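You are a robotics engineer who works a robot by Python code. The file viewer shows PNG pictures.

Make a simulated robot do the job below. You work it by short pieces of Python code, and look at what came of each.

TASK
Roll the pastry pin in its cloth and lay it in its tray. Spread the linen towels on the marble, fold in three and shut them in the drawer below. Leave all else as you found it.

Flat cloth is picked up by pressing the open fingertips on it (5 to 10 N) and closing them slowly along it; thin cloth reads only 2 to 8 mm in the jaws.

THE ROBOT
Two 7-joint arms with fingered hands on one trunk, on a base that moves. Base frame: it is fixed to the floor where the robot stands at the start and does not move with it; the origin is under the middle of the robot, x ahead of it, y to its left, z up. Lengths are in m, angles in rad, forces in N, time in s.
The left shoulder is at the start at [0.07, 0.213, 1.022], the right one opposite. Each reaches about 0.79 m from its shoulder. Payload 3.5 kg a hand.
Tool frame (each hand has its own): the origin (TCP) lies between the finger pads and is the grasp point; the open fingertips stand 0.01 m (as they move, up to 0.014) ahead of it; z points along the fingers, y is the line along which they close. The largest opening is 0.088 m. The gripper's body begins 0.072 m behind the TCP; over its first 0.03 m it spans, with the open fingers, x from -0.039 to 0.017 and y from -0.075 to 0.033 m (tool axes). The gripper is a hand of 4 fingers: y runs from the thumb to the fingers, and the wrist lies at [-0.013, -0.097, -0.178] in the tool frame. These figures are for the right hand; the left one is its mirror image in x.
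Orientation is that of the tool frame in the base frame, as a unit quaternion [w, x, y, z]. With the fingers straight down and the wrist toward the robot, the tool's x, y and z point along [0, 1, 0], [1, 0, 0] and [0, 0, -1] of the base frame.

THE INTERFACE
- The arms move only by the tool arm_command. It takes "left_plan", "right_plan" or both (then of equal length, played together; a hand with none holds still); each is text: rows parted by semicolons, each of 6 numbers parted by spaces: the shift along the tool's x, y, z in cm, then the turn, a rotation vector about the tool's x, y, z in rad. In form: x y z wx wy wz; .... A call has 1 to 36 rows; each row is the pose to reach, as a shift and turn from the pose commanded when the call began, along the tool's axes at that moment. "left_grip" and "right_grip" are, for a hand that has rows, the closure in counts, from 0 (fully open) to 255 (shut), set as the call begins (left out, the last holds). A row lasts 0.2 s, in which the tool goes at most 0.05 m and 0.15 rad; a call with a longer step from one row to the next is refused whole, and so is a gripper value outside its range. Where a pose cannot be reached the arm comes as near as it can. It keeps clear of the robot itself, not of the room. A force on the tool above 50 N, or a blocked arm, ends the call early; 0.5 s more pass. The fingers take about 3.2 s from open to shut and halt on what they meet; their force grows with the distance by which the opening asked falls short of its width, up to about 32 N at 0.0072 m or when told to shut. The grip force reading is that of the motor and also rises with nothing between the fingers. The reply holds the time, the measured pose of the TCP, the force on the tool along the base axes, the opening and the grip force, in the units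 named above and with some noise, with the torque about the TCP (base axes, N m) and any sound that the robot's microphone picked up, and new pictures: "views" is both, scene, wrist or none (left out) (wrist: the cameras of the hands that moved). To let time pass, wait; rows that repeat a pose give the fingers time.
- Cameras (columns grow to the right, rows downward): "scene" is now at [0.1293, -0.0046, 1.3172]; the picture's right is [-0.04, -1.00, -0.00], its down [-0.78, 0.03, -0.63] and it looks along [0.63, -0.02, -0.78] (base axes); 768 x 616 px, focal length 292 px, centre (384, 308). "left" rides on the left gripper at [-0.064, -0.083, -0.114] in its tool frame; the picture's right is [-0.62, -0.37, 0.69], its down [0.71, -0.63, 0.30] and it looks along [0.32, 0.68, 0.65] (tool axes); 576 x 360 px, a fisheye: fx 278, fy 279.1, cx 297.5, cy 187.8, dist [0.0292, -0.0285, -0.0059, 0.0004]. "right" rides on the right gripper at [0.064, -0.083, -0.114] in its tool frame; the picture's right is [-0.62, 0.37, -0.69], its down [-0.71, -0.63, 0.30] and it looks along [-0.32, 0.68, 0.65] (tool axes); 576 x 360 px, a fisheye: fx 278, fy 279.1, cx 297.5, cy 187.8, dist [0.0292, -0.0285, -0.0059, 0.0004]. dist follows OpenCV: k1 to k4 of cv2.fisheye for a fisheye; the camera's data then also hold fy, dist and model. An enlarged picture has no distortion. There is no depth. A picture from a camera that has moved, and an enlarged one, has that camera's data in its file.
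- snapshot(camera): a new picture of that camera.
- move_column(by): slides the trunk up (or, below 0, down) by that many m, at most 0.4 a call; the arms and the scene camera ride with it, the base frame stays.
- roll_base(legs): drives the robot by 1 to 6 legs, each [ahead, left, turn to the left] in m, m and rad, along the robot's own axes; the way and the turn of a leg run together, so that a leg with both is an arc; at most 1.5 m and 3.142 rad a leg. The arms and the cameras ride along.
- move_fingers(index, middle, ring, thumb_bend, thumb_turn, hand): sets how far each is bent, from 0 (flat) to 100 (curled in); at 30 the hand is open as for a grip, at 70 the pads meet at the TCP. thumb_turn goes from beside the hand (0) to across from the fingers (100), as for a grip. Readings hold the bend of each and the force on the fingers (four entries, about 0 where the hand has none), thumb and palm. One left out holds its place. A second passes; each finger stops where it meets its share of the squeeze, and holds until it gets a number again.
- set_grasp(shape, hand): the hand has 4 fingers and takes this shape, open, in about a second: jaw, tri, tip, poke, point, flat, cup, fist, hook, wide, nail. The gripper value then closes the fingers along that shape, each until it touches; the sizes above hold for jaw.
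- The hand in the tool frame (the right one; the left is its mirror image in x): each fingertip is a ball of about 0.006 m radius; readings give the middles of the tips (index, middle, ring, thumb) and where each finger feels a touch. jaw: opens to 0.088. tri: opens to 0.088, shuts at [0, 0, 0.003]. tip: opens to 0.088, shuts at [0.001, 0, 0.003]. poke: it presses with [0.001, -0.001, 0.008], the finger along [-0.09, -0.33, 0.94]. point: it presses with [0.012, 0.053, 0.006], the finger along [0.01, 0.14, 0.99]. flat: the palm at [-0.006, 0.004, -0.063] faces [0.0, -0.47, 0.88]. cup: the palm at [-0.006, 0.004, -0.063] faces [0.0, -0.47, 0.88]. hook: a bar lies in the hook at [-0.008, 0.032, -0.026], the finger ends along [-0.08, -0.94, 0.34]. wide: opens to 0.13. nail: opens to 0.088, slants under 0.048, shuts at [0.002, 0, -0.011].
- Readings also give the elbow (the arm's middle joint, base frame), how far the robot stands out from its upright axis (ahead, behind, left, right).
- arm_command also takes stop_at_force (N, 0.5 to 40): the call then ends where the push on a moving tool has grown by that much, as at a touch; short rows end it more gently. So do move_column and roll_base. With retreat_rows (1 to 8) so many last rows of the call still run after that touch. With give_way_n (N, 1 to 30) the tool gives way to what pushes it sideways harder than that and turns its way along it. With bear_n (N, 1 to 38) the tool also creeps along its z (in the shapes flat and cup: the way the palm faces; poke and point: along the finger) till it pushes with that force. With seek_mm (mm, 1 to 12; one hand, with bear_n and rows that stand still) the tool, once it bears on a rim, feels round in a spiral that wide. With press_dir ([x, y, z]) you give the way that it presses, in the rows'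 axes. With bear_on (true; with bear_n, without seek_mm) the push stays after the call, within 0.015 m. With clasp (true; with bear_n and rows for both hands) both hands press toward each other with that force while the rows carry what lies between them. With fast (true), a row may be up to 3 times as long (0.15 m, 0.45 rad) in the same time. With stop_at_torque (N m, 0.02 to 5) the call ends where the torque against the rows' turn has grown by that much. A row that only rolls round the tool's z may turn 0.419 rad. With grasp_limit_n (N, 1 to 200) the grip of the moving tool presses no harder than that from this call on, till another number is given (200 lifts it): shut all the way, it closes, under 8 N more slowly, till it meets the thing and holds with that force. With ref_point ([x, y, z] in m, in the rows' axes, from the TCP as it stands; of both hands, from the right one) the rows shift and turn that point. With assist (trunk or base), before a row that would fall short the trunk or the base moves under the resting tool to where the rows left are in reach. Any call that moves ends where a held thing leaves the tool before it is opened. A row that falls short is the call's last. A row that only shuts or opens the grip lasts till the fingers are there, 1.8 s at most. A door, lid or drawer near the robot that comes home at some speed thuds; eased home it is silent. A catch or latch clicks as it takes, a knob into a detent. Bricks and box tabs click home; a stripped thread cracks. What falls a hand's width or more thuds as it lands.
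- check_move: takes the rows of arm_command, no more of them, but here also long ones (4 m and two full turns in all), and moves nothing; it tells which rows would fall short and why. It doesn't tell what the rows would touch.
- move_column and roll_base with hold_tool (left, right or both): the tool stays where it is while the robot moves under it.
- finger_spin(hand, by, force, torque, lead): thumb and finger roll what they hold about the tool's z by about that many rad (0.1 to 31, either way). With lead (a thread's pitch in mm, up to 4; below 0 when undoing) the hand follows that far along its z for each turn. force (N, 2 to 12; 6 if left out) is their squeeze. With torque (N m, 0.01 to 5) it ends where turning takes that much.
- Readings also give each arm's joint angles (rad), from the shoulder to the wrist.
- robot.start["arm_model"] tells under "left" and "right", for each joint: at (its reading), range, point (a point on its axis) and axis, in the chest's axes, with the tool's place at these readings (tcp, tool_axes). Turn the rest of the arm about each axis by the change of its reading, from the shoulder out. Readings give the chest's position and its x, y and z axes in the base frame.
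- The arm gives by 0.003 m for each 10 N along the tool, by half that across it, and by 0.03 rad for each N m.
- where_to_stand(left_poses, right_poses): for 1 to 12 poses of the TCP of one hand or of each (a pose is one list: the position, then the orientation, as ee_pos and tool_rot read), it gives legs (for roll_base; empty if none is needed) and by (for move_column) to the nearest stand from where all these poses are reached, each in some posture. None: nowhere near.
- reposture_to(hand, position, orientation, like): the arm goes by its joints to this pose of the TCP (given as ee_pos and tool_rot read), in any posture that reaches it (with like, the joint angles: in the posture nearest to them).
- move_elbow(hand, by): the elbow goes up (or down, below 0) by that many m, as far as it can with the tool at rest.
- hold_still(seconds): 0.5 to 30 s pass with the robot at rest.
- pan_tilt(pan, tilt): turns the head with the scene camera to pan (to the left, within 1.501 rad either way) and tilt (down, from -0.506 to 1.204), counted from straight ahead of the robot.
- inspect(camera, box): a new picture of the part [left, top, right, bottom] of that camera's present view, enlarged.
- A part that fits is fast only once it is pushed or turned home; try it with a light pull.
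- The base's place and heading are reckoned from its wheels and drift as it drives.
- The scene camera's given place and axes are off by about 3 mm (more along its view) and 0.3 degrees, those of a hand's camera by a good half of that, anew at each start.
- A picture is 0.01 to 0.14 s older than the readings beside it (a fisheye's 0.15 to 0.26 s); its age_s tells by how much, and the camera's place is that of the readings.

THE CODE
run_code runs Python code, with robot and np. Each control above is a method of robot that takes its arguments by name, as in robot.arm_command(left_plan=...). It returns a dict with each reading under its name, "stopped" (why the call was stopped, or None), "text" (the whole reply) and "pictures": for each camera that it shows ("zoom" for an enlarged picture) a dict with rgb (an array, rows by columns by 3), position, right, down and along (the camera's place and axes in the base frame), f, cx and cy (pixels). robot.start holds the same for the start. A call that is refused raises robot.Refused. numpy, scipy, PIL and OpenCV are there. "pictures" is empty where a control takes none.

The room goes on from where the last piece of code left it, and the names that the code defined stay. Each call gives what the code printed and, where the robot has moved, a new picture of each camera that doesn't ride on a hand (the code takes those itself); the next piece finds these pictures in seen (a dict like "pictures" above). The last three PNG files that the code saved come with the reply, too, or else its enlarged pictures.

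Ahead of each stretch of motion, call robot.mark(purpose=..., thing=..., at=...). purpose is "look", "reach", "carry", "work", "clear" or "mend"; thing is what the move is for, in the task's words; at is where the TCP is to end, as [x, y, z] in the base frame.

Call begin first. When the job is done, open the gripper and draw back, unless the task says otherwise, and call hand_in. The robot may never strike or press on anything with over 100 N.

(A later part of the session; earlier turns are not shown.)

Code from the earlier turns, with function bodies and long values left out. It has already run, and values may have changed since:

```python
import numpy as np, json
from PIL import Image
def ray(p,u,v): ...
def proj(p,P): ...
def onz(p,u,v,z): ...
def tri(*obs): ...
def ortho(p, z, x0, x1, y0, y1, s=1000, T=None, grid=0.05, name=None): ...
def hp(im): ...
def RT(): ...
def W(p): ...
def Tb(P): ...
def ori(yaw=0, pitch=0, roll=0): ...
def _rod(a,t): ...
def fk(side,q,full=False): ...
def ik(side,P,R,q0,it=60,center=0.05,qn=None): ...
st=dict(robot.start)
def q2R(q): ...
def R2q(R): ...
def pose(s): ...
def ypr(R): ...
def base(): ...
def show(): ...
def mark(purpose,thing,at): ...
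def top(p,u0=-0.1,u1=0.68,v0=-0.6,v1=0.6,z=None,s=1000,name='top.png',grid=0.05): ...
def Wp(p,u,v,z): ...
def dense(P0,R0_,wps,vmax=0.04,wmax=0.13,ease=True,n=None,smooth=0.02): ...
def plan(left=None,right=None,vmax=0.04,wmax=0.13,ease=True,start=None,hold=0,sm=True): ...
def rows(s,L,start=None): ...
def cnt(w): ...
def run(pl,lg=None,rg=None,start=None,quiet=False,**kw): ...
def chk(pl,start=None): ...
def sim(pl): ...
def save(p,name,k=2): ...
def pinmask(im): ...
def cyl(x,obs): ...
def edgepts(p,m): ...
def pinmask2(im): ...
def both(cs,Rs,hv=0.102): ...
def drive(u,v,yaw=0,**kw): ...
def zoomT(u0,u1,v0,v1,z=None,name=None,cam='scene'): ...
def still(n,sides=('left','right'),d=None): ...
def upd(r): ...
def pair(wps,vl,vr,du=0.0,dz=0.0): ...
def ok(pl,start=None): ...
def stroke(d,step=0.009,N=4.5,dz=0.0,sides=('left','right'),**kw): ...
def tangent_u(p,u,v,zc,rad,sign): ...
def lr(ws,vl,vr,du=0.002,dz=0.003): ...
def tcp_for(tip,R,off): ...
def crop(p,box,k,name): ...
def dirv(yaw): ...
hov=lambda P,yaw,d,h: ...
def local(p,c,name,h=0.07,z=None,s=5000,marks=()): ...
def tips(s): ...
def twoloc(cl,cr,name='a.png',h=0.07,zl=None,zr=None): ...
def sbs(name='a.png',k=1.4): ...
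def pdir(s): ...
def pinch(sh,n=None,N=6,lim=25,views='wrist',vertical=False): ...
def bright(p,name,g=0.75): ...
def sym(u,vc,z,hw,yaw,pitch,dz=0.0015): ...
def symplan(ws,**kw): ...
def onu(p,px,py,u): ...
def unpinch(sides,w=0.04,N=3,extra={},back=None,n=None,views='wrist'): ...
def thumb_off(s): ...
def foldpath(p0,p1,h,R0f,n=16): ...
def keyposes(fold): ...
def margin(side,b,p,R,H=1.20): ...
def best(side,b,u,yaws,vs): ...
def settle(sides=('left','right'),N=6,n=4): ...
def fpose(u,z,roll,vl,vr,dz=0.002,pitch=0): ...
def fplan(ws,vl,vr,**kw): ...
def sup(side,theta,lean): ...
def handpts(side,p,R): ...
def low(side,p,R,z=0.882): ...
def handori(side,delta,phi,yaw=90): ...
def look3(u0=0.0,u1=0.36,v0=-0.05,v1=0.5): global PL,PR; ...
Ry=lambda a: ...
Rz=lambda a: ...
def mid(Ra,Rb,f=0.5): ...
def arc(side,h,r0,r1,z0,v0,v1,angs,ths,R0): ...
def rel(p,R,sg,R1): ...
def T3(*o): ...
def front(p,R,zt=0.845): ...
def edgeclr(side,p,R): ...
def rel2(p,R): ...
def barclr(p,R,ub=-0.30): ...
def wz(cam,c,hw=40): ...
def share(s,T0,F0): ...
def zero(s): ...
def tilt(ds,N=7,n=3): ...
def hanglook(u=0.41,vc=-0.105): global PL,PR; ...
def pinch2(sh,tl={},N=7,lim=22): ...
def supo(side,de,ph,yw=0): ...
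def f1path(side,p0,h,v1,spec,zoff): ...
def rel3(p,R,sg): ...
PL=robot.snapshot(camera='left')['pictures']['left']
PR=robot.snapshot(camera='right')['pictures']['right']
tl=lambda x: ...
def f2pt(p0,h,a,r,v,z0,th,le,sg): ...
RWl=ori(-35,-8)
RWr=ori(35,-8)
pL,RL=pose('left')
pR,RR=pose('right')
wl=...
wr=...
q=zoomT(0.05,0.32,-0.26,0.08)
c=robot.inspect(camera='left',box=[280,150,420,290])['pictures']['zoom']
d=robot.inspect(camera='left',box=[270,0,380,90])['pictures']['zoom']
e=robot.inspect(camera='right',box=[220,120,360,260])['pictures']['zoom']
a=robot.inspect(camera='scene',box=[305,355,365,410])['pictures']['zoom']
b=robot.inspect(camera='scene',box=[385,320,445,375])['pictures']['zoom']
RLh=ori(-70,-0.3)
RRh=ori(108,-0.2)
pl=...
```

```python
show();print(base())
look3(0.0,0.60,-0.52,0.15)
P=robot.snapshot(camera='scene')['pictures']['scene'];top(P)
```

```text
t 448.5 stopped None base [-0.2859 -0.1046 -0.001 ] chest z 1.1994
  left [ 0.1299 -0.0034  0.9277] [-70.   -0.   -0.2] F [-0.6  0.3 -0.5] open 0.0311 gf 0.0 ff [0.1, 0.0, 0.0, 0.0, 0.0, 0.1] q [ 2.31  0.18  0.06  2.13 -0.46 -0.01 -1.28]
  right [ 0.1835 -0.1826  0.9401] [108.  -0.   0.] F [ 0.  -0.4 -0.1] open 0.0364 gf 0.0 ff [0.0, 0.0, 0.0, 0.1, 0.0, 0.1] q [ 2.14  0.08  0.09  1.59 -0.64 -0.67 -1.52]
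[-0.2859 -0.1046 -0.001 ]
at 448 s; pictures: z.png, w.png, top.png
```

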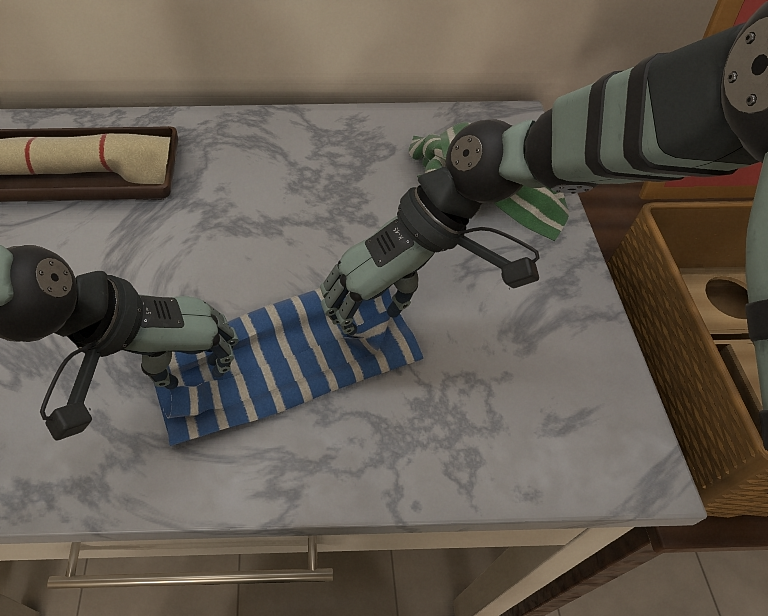

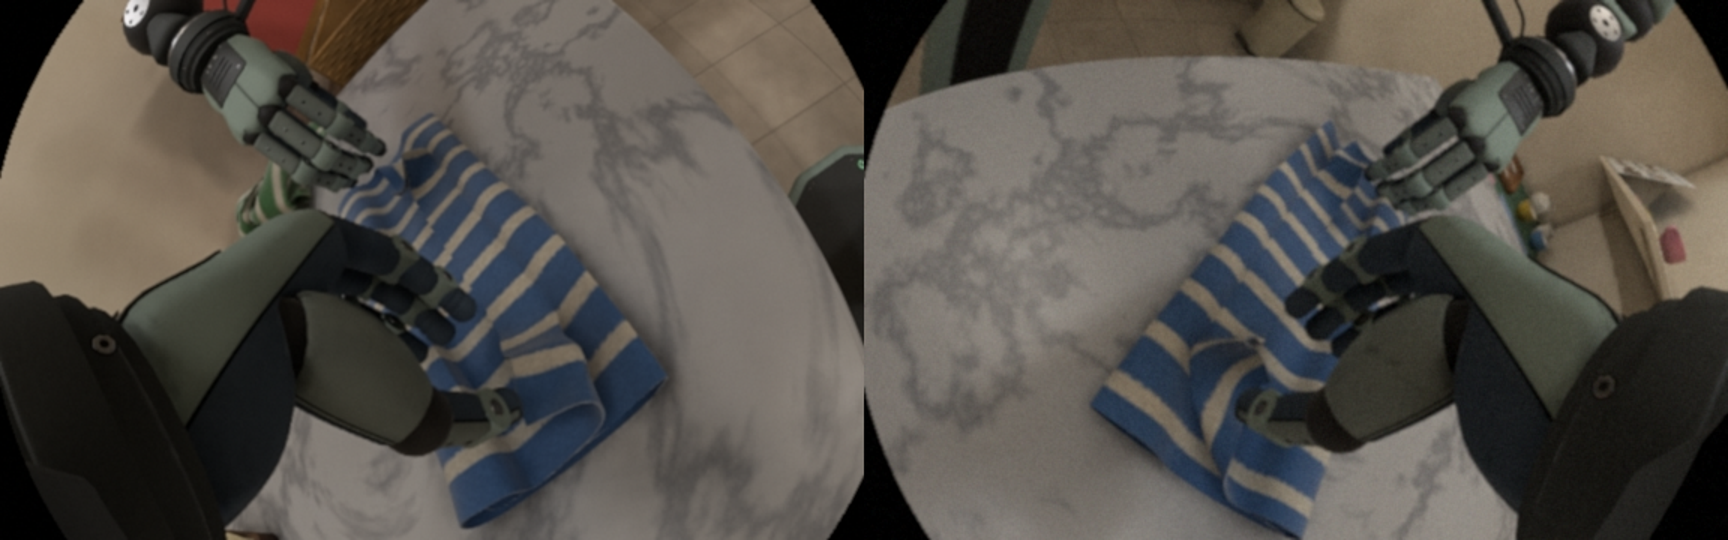

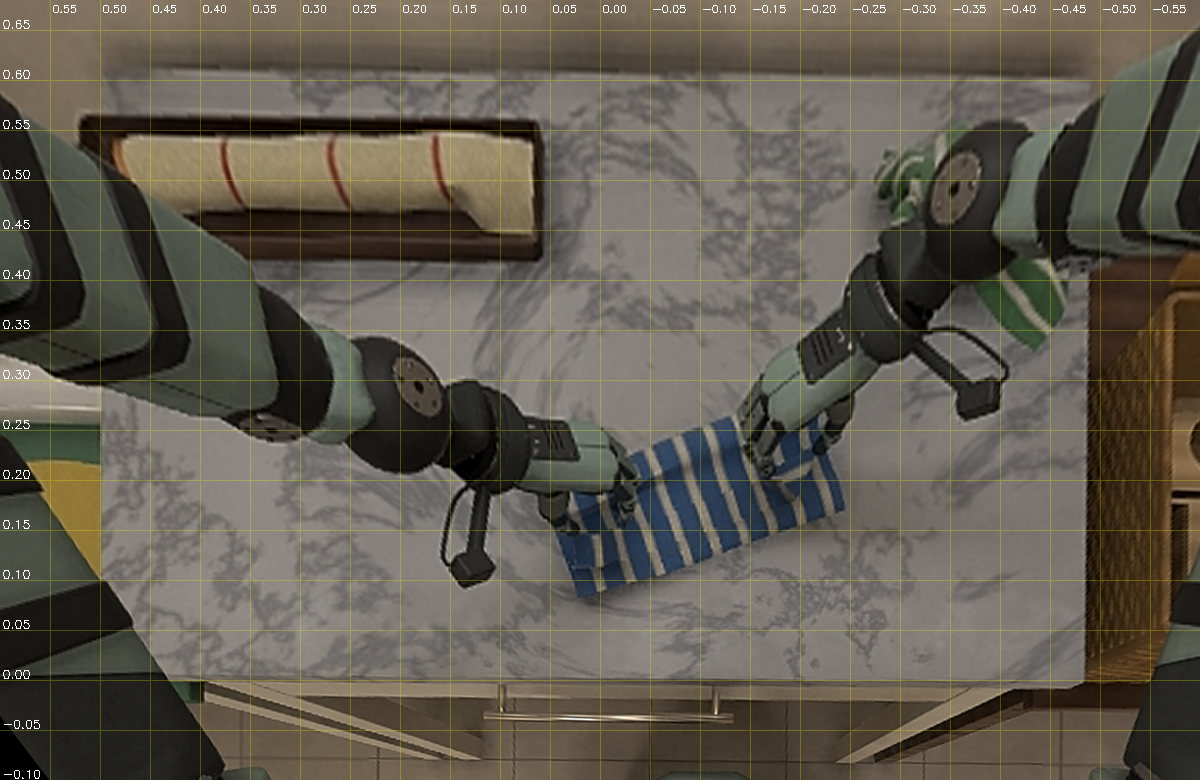

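```python
a=wz('left',[0.125,0.005,0.89],55);b=wz('right',[0.185,-0.185,0.895],55)
Image.fromarray(a['rgb']).save('a.png');Image.fromarray(b['rgb']).save('b.png')
zoomT(0.05,0.30,-0.26,0.08,name='z.png')
print(tips('left'),tips('right'))
```

```text
[[ 0.1328 -0.0257  0.9246]
 [ 0.1454 -0.0213  0.9243]
 [ 0.1591 -0.0162  0.9279]
 [ 0.1212  0.0183  0.9244]] [[ 0.1714 -0.1612  0.937 ]
 [ 0.1842 -0.157   0.9378]
 [ 0.1973 -0.1518  0.9401]
 [ 0.1908 -0.2065  0.938 ]]
at 448 s; pictures: a.png, b.png, z.png
```

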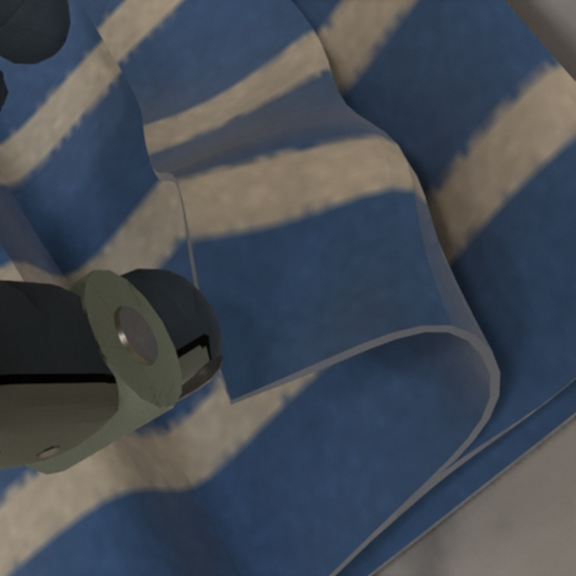

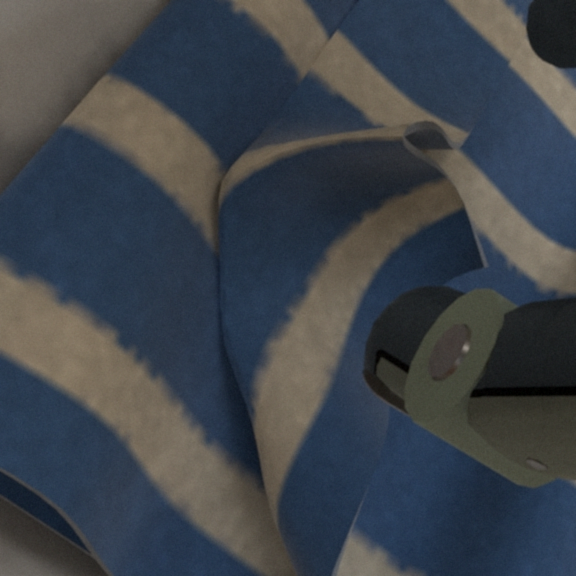

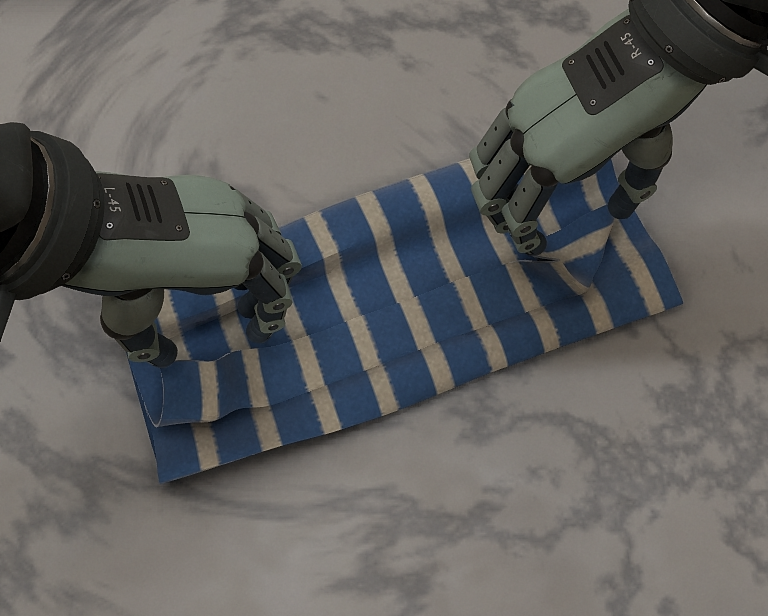

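```python
import time
def flipR(sg,th,tau,psi=0):
    # sg=+1 left, -1 right ; th: roll toward robot; tau: outer side up ; psi: extra yaw inward
    return Rz(-sg*psi)@Ry(-th)@ori(-sg*90,tau)
def track(side,b,H,L,q0):
    q=np.array(q0,float);o=[]
    for p,R in L:
        P=np.array(p)-[b[0]+0.005,b[1],H]
        q,e,m,el=ik(side,P,R,q,it=22);o.append((e,m))
    o=np.array(o);return o[:,0].max(),o[:,1].min(),q,el+[b[0]+0.005,b[1],H]
t0=time.time()
q0=np.array(st['right_joint angles'])
for H in (1.2,1.05):
  for x in (0.40,0.48,0.56):
    for tau in (0,25,50):
        best=None;q=q0.copy()
        p=np.array([x,-0.115,0.94]);q,e,m,el=ik('right',p-[0.005,0,H],ori(90,0),q,it=30)
        for th in range(10,150,10):
            R=flipR(-1,th,tau*min(1,th/60))
            q1,e,m,el=ik('right',p-[0.005,0,H],R,q,it=18)
            if e>0.003: break
            q=q1;best=(th,round(m,2),q.round(2),(el+[0.005,0,H]).round(2),low('right',p,R))
        print(H,x,tau,best)
print(time.time()-t0)
```

```text
1.2 0.4 0 (50, np.float64(0.02), array([ 2.02,  0.57,  0.03,  2.49, -0.94,  0.6 , -2.96]), array([ 0.31, -0.37,  1.28]), ('cam', 0.064, array([ 0.26, -0.21,  1.05])))
1.2 0.4 25 (50, np.float64(0.12), array([ 2.  ,  0.6 , -0.12,  2.27, -1.07,  0.02, -2.89]), array([ 0.3 , -0.38,  1.27]), ('cam', 0.04, array([ 0.3 , -0.27,  1.02])))
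1.2 0.4 50 (70, np.float64(0.01), array([ 1.67,  0.73,  0.14,  1.8 , -1.24, -0.63, -2.99]), array([ 0.3 , -0.41,  1.19]), ('cam', -0.017, array([ 0.36, -0.31,  0.95])))
1.2 0.48 0 (60, np.float64(0.14), array([ 1.97,  0.36, -0.01,  2.22, -1.12,  0.61, -2.86]), array([ 0.34, -0.32,  1.28]), ('cam', 0.042, array([ 0.33, -0.21,  1.03])))
1.2 0.48 25 (70, np.float64(0.01), array([ 1.78,  0.59,  0.06,  1.9 , -1.22, -0.06, -2.99]), array([ 0.32, -0.37,  1.23]), ('cam', 0.003, array([ 0.37, -0.28,  0.98])))
1.2 0.48 50 (90, np.float64(0.0), array([ 1.48,  0.67,  0.38,  1.38, -1.33, -0.67, -3.  ]), array([ 0.31, -0.39,  1.15]), ('cam', -0.024, array([ 0.44, -0.31,  0.94])))
1.2 0.56 0 (70, np.float64(0.27), array([ 1.87,  0.23, -0.03,  1.88, -1.2 ,  0.64, -2.73]), array([ 0.36, -0.28,  1.26]), ('cam', 0.019, array([ 0.39, -0.21,  1.  ])))
1.2 0.56 25 (80, np.float64(0.14), array([ 1.63,  0.52,  0.2 ,  1.5 , -1.27, -0.07, -2.87]), array([ 0.33, -0.35,  1.19]), ('cam', -0.011, array([ 0.44, -0.28,  0.96])))
1.2 0.56 50 (120, np.float64(0.03), array([ 0.93,  0.41,  1.36,  0.43, -1.44, -1.32, -2.95]), array([ 0.3 , -0.3 ,  1.03]), ('cam', -0.02, array([ 0.53, -0.31,  0.92])))
1.05 0.4 0 (30, np.float64(0.04), array([ 2.93,  0.07, -0.17,  2.45, -0.7 , -0.07, -1.74]), array([ 0.16, -0.24,  1.33]), ('ring', 0.063, array([ 0.31, -0.21,  1.09])))
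1.05 0.4 25 (60, np.float64(0.02), array([ 2.58,  0.55, -0.35,  2.49, -1.08, -0.13, -2.78]), array([ 0.23, -0.37,  1.25]), ('cam', 0.019, array([ 0.3 , -0.28,  1.  ])))
1.05 0.4 50 (70, np.float64(0.18), array([ 2.32,  0.79, -0.09,  2.14, -1.11, -0.64, -2.82]), array([ 0.24, -0.42,  1.17]), ('cam', -0.017, array([ 0.36, -0.31,  0.95])))
1.05 0.48 0 (70, np.float64(0.04), array([ 2.49,  0.45, -0.03,  2.47, -0.93,  0.58, -2.78]), array([ 0.26, -0.34,  1.24]), ('cam', 0.019, array([ 0.31, -0.21,  1.  ])))
1.05 0.48 25 (80, np.float64(0.0), array([ 2.31,  0.63, -0.09,  2.2 , -1.15, -0.07, -3.  ]), array([ 0.27, -0.39,  1.19]), ('cam', -0.011, array([ 0.36, -0.28,  0.96])))
1.05 0.48 50 (90, np.float64(0.08), array([ 2.07,  0.75,  0.17,  1.78, -1.21, -0.64, -2.92]), array([ 0.28, -0.41,  1.13]), ('cam', -0.024, array([ 0.44, -0.31,  0.94])))
1.05 0.56 0 (80, np.float64(0.21), array([ 2.29,  0.31, -0.03,  2.14, -1.13,  0.61, -2.79]), array([ 0.3 , -0.3 ,  1.21]), ('cam', -0.003, array([ 0.38, -0.21,  0.97])))
1.05 0.56 25 (90, np.float64(0.06), array([ 2.09,  0.58,  0.09,  1.82, -1.22, -0.06, -2.94]), array([ 0.3 , -0.37,  1.15]), ('cam', -0.024, array([ 0.44, -0.28,  0.94])))
1.05 0.56 50 (110, np.float64(0.05), array([ 1.74,  0.66,  0.48,  1.27, -1.32, -0.72, -2.95]), array([ 0.31, -0.38,  1.07]), ('cam', -0.023, array([ 0.52, -0.31,  0.93])))
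1.5914783477783203
at 448 s; pictures: none, as the robot has not moved
```

```python
Z=zoomT(0.05,0.30,-0.26,0.08)
for px in [(300,216),(370,192),(430,173),(468,160),(163,484),(683,303),(618,162),(128,355)]:
    print(px,Wp(Z,*px,0.884).round(4),Wp(Z,*px,0.89).round(4))
ev=np.array([-0.342,0.94,0]);eu=np.array([0.94,0.342,0])
cf=np.array([0.238,-0.078,0])
gl=cf+0.102*ev-0.017*eu+[0,0,0.925];gr=cf-0.102*ev-0.017*eu+[0,0,0.93]
pl=plan(left=[(gl*0.5+pose('left')[0]*0.5+[0,0,0.012],ori(-25,-2)),(gl,ori(20,-4))],right=[(gr*0.5+pose('right')[0]*0.5+[0,0,0.008],ori(64,-2)),(gr,ori(20,-4))])
print(gl,gr);ok(pl);sim(pl)
```

```text
(300, 216) [ 0.2271 -0.0419  0.884 ] [ 0.2233 -0.0425  0.89  ]
(370, 192) [ 0.2414 -0.0804  0.884 ] [ 0.2375 -0.0806  0.89  ]
(430, 173) [ 0.253  -0.1142  0.884 ] [ 0.249  -0.1141  0.89  ]
(468, 160) [ 0.2611 -0.1361  0.884 ] [ 0.257  -0.1358  0.89  ]
(163, 484) [0.0794 0.0186 0.884 ] [0.0771 0.0174 0.89  ]
(683, 303) [ 0.1668 -0.2445  0.884 ] [ 0.1637 -0.2431  0.89  ]
(618, 162) [ 0.2568 -0.2211  0.884 ] [ 0.2528 -0.22    0.89  ]
(128, 355) [0.1471 0.0431 0.884 ] [0.1441 0.0416 0.89  ]
[0.1871 0.0121 0.925 ] [ 0.2569 -0.1797  0.93  ]
14 rows: every row is in reach
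left maxerr 0.0 minmargin 0.29 q end [2.15 0.1  0.72 2.03 0.95 0.27 0.56] elbow [0.0454 0.1228 1.3416]
right maxerr 0.0 minmargin 0.51 q end [ 2.13  0.2   0.58  1.77  0.4   0.14 -0.41] elbow [ 0.0479 -0.3569  1.3336]
at 448 s; pictures: scene, 788_zoom.png
```

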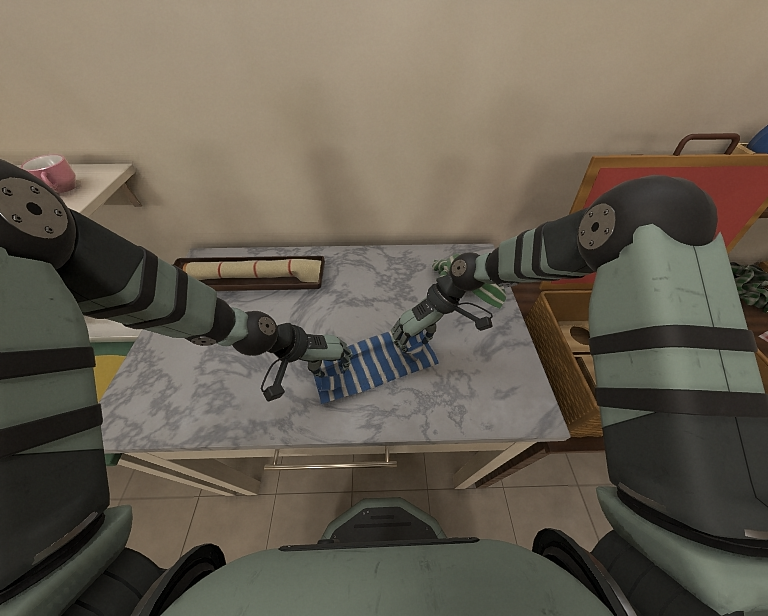

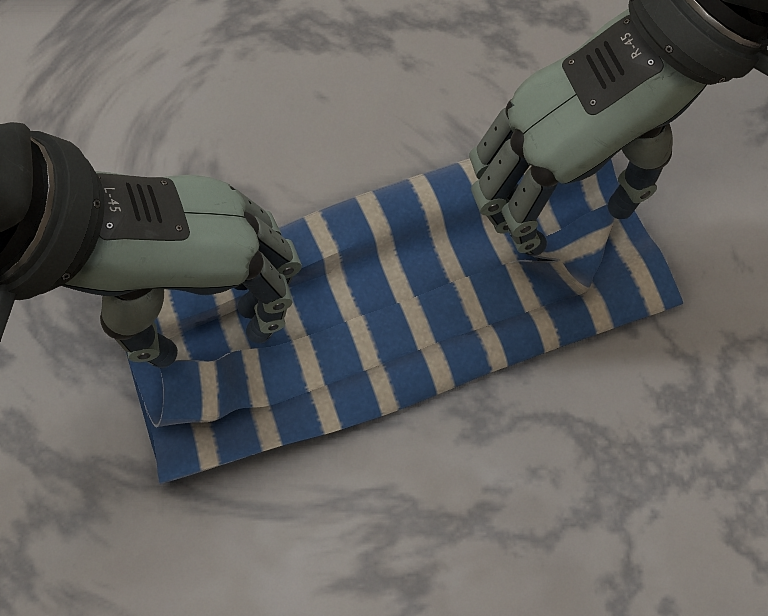

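```python
mark('reach','blue linen towel',gr-[0,0,0.035])
run(pl,lg=0.04,rg=0.04)
look3(0.05,0.32,-0.27,0.09)
twoloc(gl,gr,zl=0.886,zr=0.886)
print(tips('left'),tips('right'))
```

```text
t 451.7 stopped None base [-0.2859 -0.1046 -0.001 ] chest z 1.1988
  left [0.1873 0.0113 0.9248] [19.9 -3.9  0.2] F [-0.8  0.3 -0.3] open 0.0382 gf 0.1 ff [0.1, 0.0, 0.0, 0.1, 0.1, 0.1] q [ 2.33 -0.19  0.41  2.07  0.56  0.19  0.7 ]
  right [ 0.2575 -0.1797  0.9308] [20.  -3.8  0.2] F [ 0.1 -0.7 -0.1] open 0.0398 gf 0.2 ff [0.0, 0.0, 0.1, 0.1, 0.0, 0.1] q [ 2.25 -0.04  0.29  1.79  0.09  0.11 -0.21]
Traceback (most recent call last):
  File "code184", line 4, in <module>
    twoloc(gl,gr,zl=0.886,zr=0.886)
    ~~~~~~^^^^^^^^^^^^^^^^^^^^^^^^^
  File "code49", line 11, in twoloc
    Image.fromarray(np.hstack([local(PL,cl,None,h,zl,s=350/h,marks=tips('left')),local(PR,cr,None,h,zr,s=350/h,marks=tips('right'))])).save(name)
                    ~~~~~~~~~^^^^^^^^^^^^^^^^^^^^^^^^^^^^^^^^^^^^^^^^^^^^^^^^^^^^^^^^^^^^^^^^^^^^^^^^^^^^^^^^^^^^^^^^^^^^^^^^^^^^^^^^
ValueError: all the input array dimensions except for the concatenation axis must match exactly, but along dimension 0, the array at index 0 has size 701 and the array at index 1 has size 700
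at 452 s; pictures: scene, z.png, w.png
```

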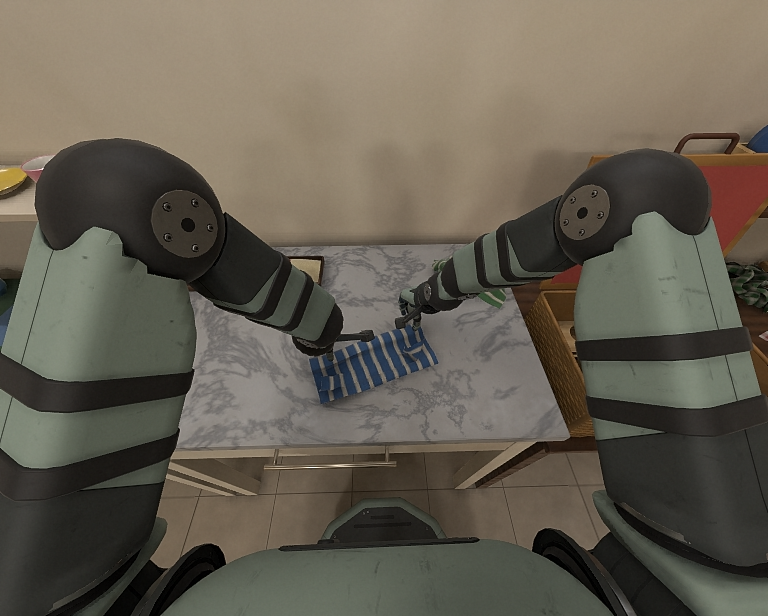

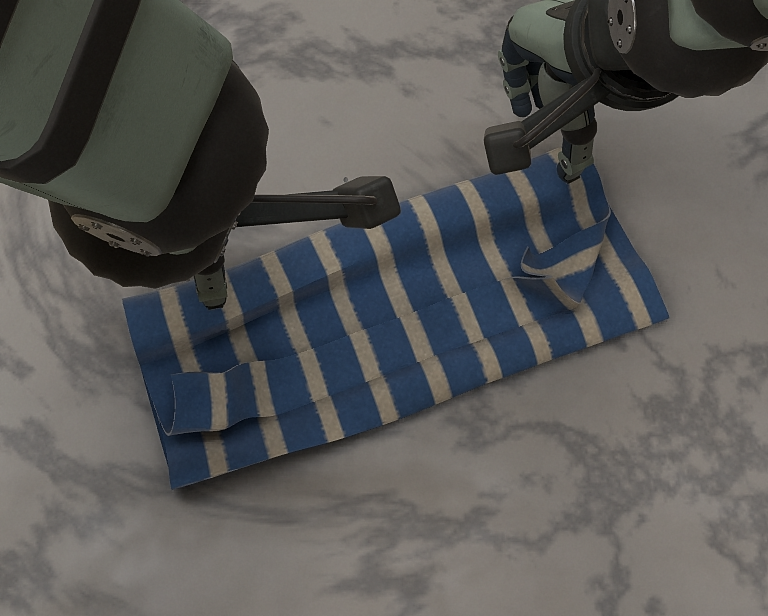

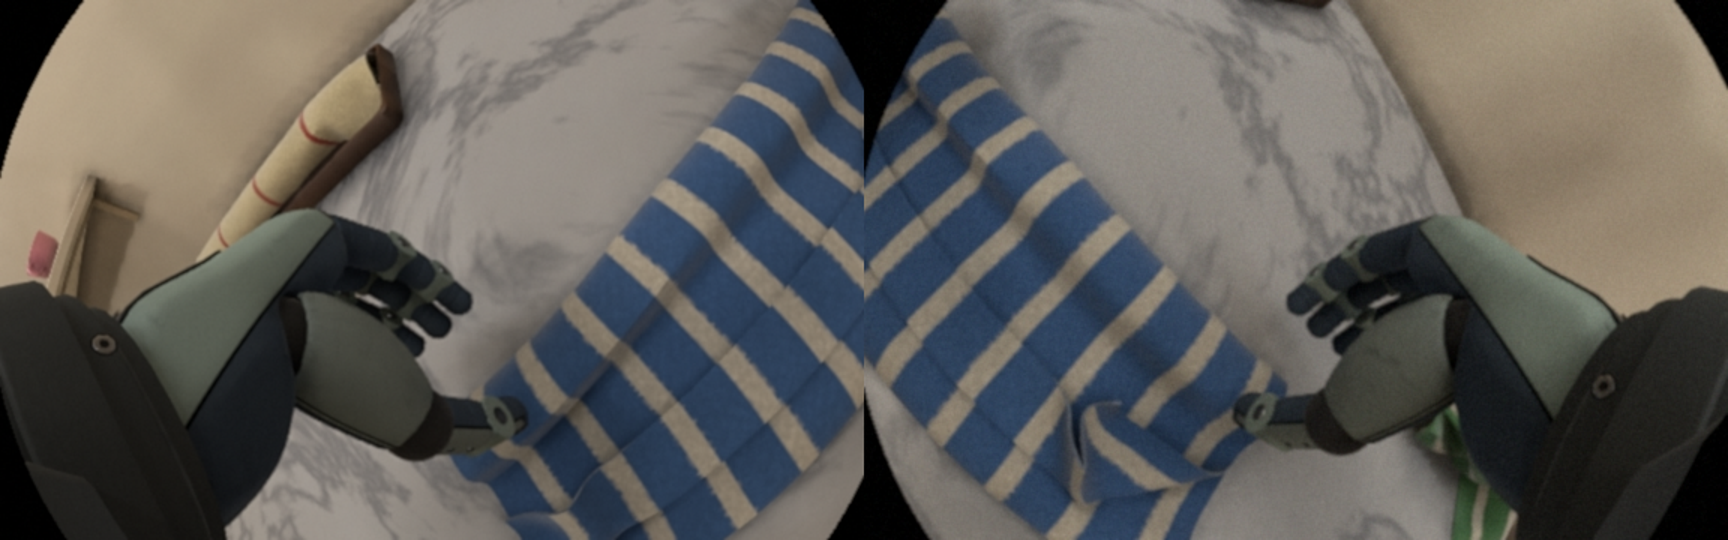

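```python
def twoloc(cl,cr,name='a.png',h=0.07,zl=None,zr=None):
    a=local(PL,cl,None,h,zl,s=350/h,marks=tips('left'))[:700,:700];b=local(PR,cr,None,h,zr,s=350/h,marks=tips('right'))[:700,:700]
    Image.fromarray(np.hstack([a,b])).save(name)
twoloc(gl,gr,zl=0.888,zr=0.888)
print(tips('left'),tips('right'))
a=wz('left',[0.235,-0.10,0.89],70);Image.fromarray(a['rgb']).save('b.png')
a=wz('right',[0.2,0.0,0.89],70);Image.fromarray(a['rgb']).save('c.png')
```

```text
[[0.2135 0.0156 0.921 ]
 [0.2086 0.0284 0.9199]
 [0.2039 0.0417 0.923 ]
 [0.1617 0.0027 0.9235]] [[ 0.2797 -0.166   0.9259]
 [ 0.2845 -0.1792  0.9258]
 [ 0.2896 -0.1928  0.9291]
 [ 0.2329 -0.1889  0.9307]]
at 452 s; pictures: a.png, b.png, c.png
```

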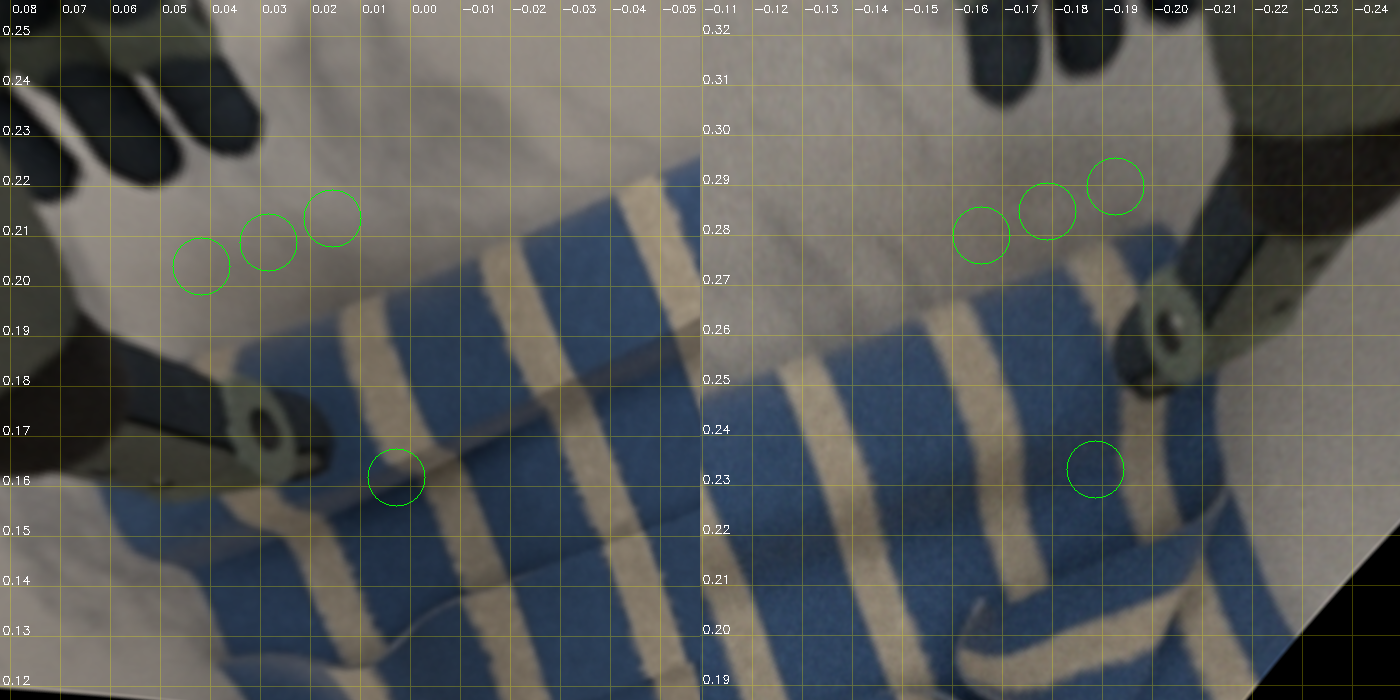

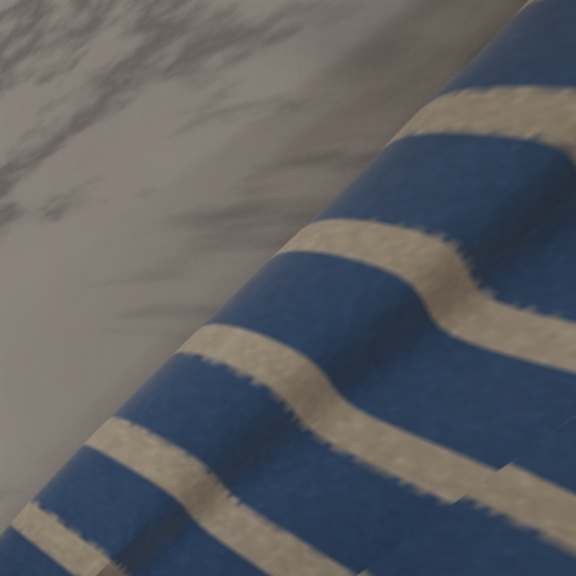

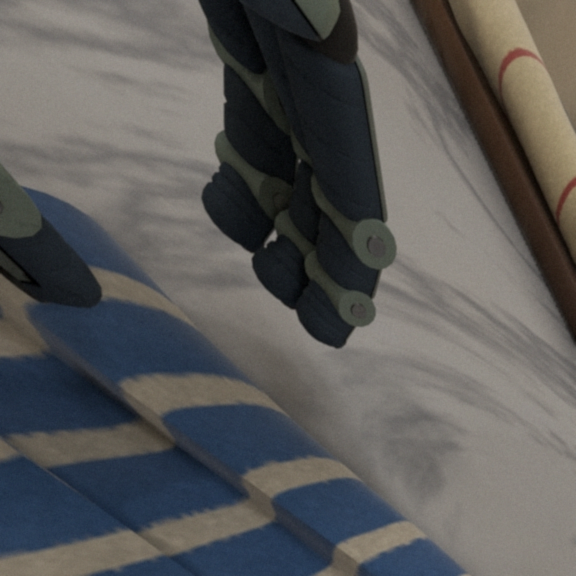

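```python
ZL,ZR=zero('left'),zero('right')
gl2=gl-0.008*eu;gl2[2]=0.892;gr2=gr+0.004*ev;gr2[2]=0.899
pl=plan(left=[(gl2+[0,0,0.02],ori(20,-3)),(gl2,ori(20,-3))],right=[(gr2+[0,0,0.02],ori(20,-2.5)),(gr2,ori(20,-2.5))],vmax=0.015)
mark('reach','blue linen towel',gr2)
run(pl,quiet=True);settle(N=6)
print(share('left',*ZL),share('right',*ZR))
look3(0.05,0.32,-0.27,0.09)
```

```text
t 454.3 stopped None base [-0.2859 -0.1046 -0.001 ] chest z 1.1981
  left [0.1802 0.0088 0.8887] [19.9 -2.4  0.1] F [-0.2  0.7  6.8] open 0.0394 gf 0.0 ff [3.7, 2.7, 0.1, 0.1, 0.1, 0.0] q [ 2.19 -0.19  0.44  2.04  0.65  0.3   0.75]
  right [ 0.2551 -0.1763  0.8926] [20.  -2.2 -0.2] F [-0.4 -0.6  7.4] open 0.0399 gf 0.0 ff [5.4, 0.7, 0.1, 0.0, 0.1, 0.0] q [ 2.14 -0.06  0.27  1.77  0.08  0.22 -0.22]
{'F': 7.1, 'fingers': 5.8, 'thumb': 1.3, 'ty': -0.009, 'fy': 0.4} {'F': 7.5, 'fingers': 6.1, 'thumb': 1.3, 'ty': -0.02, 'fy': -0.7}
at 454 s; pictures: scene, z.png, w.png
```

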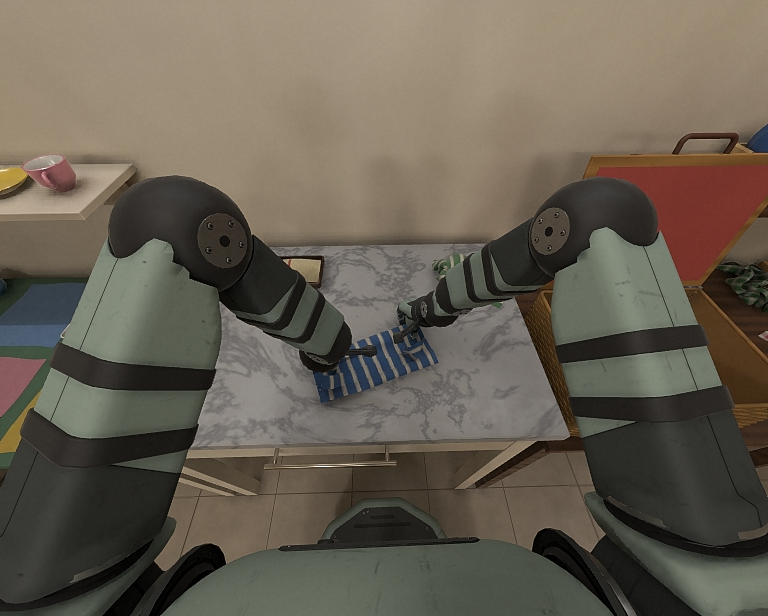

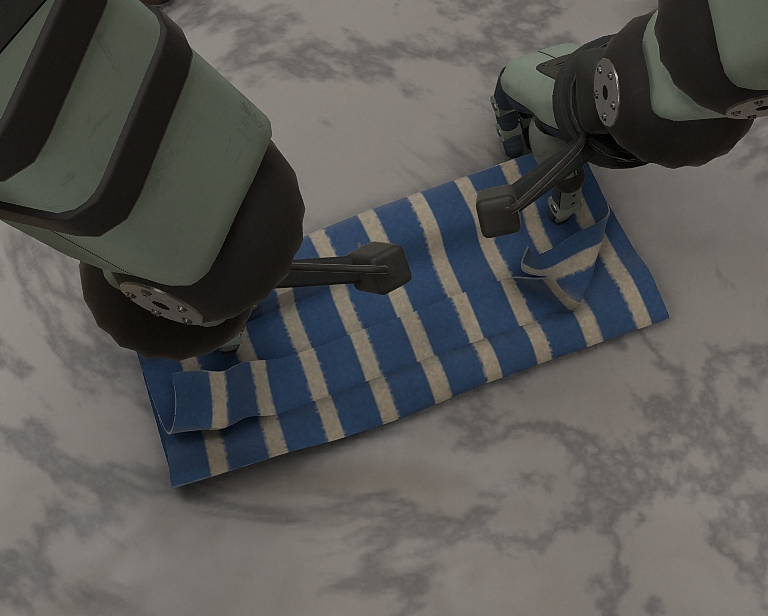

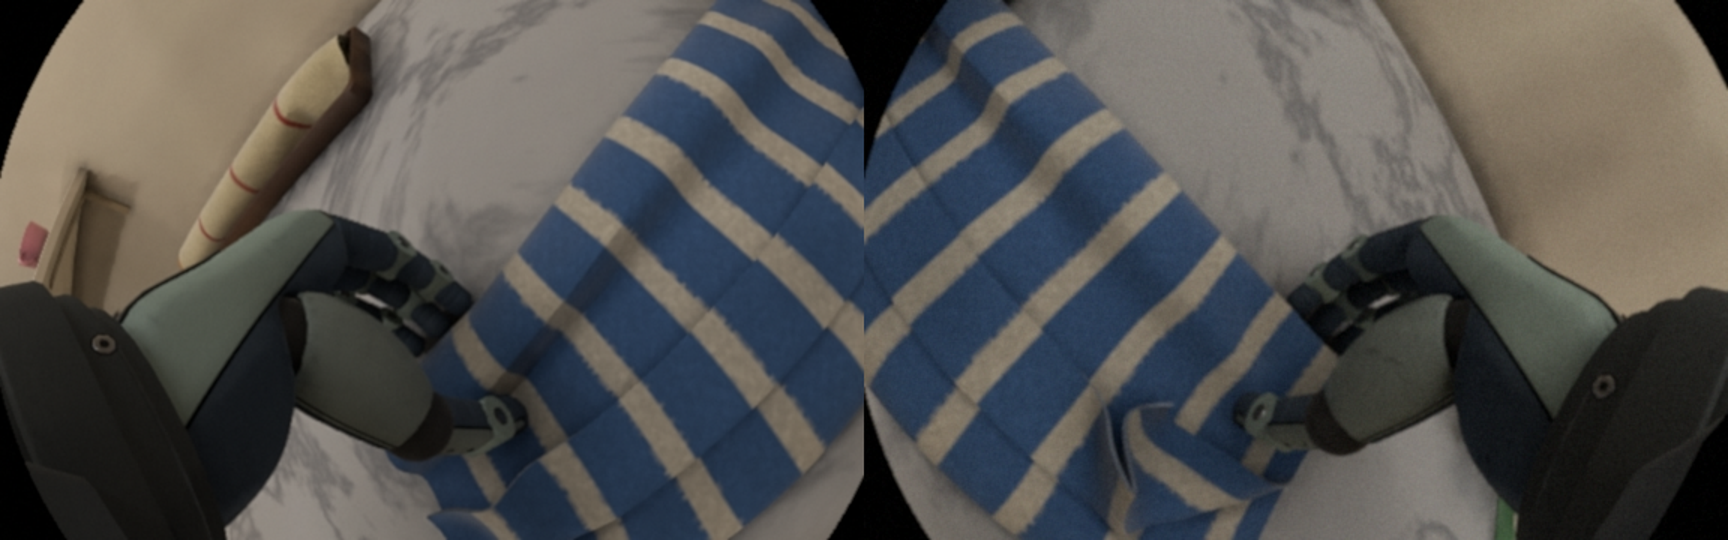

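```python
mark('reach','blue linen towel',pose('right')[0]-0.017*eu)
pinch2({'left':-0.018,'right':-0.018},{'left':-1.8,'right':-2.6},N=6,lim=22)
look3(0.05,0.32,-0.27,0.09)
```

```text
t 456.8 stopped None base [-0.2859 -0.1046 -0.001 ] chest z 1.1979
  left [0.1634 0.0026 0.8894] [19.9 -1.2  0.1] F [ 1.  -0.3  5.6] open 0.0 gf 22.0 ff [0.2, 0.1, 0.0, 0.0, 0.1, 0.1] q [ 2.21 -0.24  0.48  2.1   0.7   0.34  0.85]
  right [ 0.2378 -0.1826  0.8944] [20.  -0.2 -0.3] F [-1.   0.2  7.1] open 0.0002 gf 22.0 ff [0.1, 0.0, 0.0, 0.0, 0.0, 0.0] q [ 2.17 -0.04  0.27  1.88  0.07  0.33 -0.22]
at 457 s; pictures: scene, z.png, w.png
```

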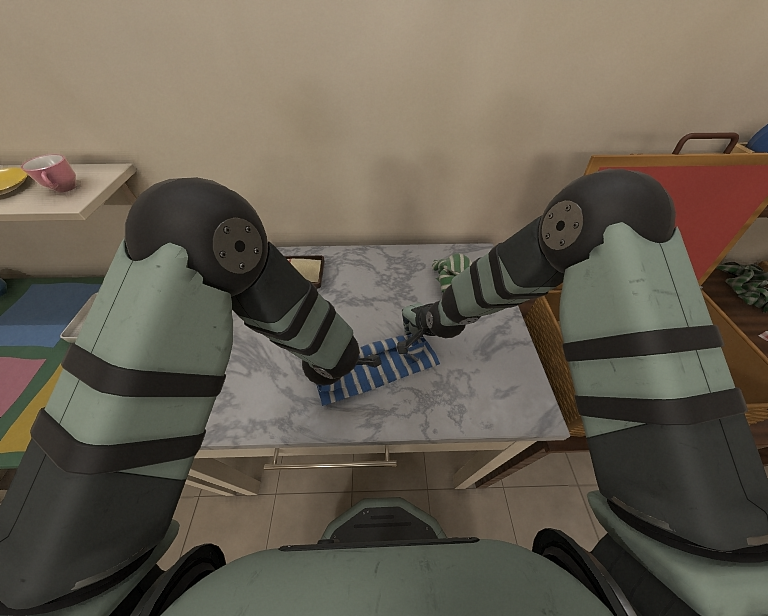

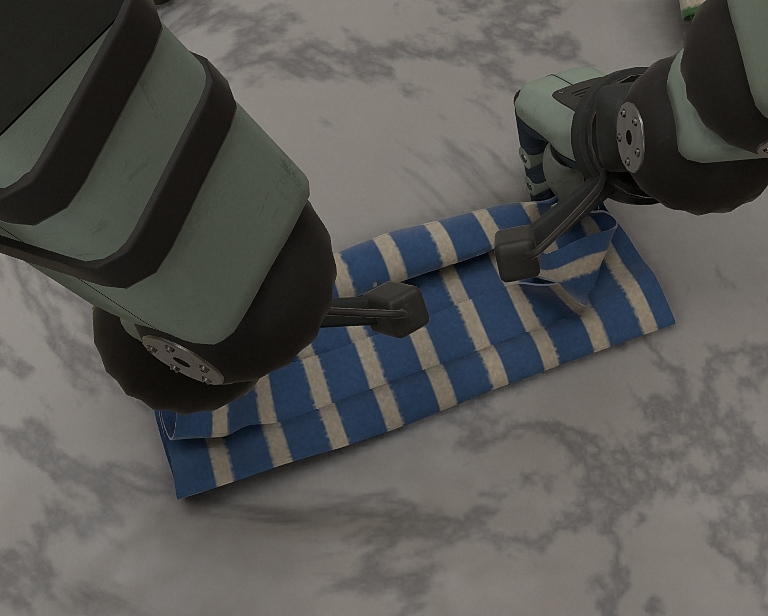

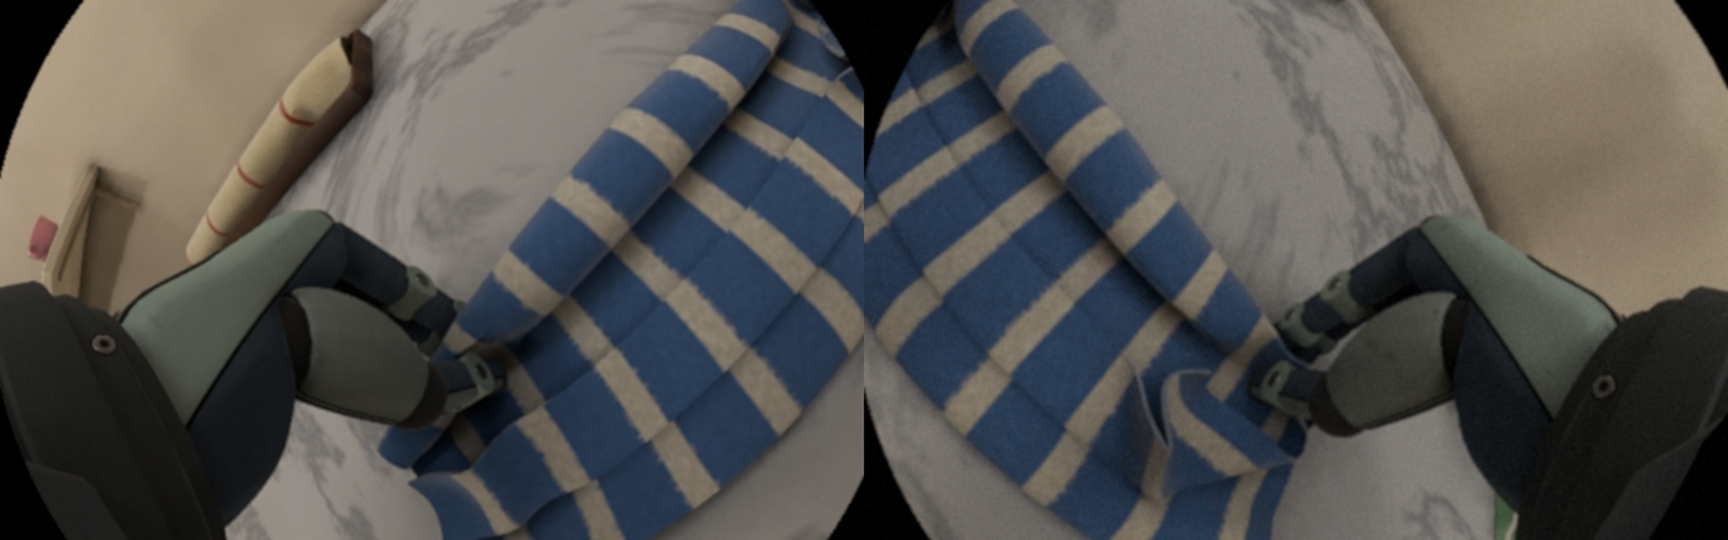

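```python
pL,RL=pose('left');pR,RR=pose('right')
print(np.linalg.norm((pL-pR)[:2]))
pl=plan(left=[(pL+[0,0,0.045]-0.005*eu,RL)],right=[(pR+[0,0,0.045]-0.005*eu,RR)],vmax=0.015)
mark('carry','blue linen towel',pl['right'][-1][0])
run(pl)
look3(0.03,0.32,-0.27,0.09)
```

```text
0.19956485161470694
t 458.4 stopped None base [-0.2859 -0.1046 -0.001 ] chest z 1.1994
  left [0.1581 0.0013 0.9318] [19.9 -1.5  0.2] F [-0.6 -0.1 -0.5] open 0.0 gf 21.9 ff [0.0, 0.1, 0.0, 0.0, 0.0, 0.0] q [ 2.32 -0.15  0.58  2.18  0.78  0.26  0.82]
  right [ 0.2331 -0.1849  0.937 ] [20.  -0.3 -0.4] F [-0.4 -0.   0.1] open 0.0 gf 22.3 ff [0.1, 0.1, 0.1, 0.0, 0.1, 0.1] q [ 2.3  -0.02  0.29  1.95  0.09  0.27 -0.21]
at 459 s; pictures: scene, z.png, w.png
```

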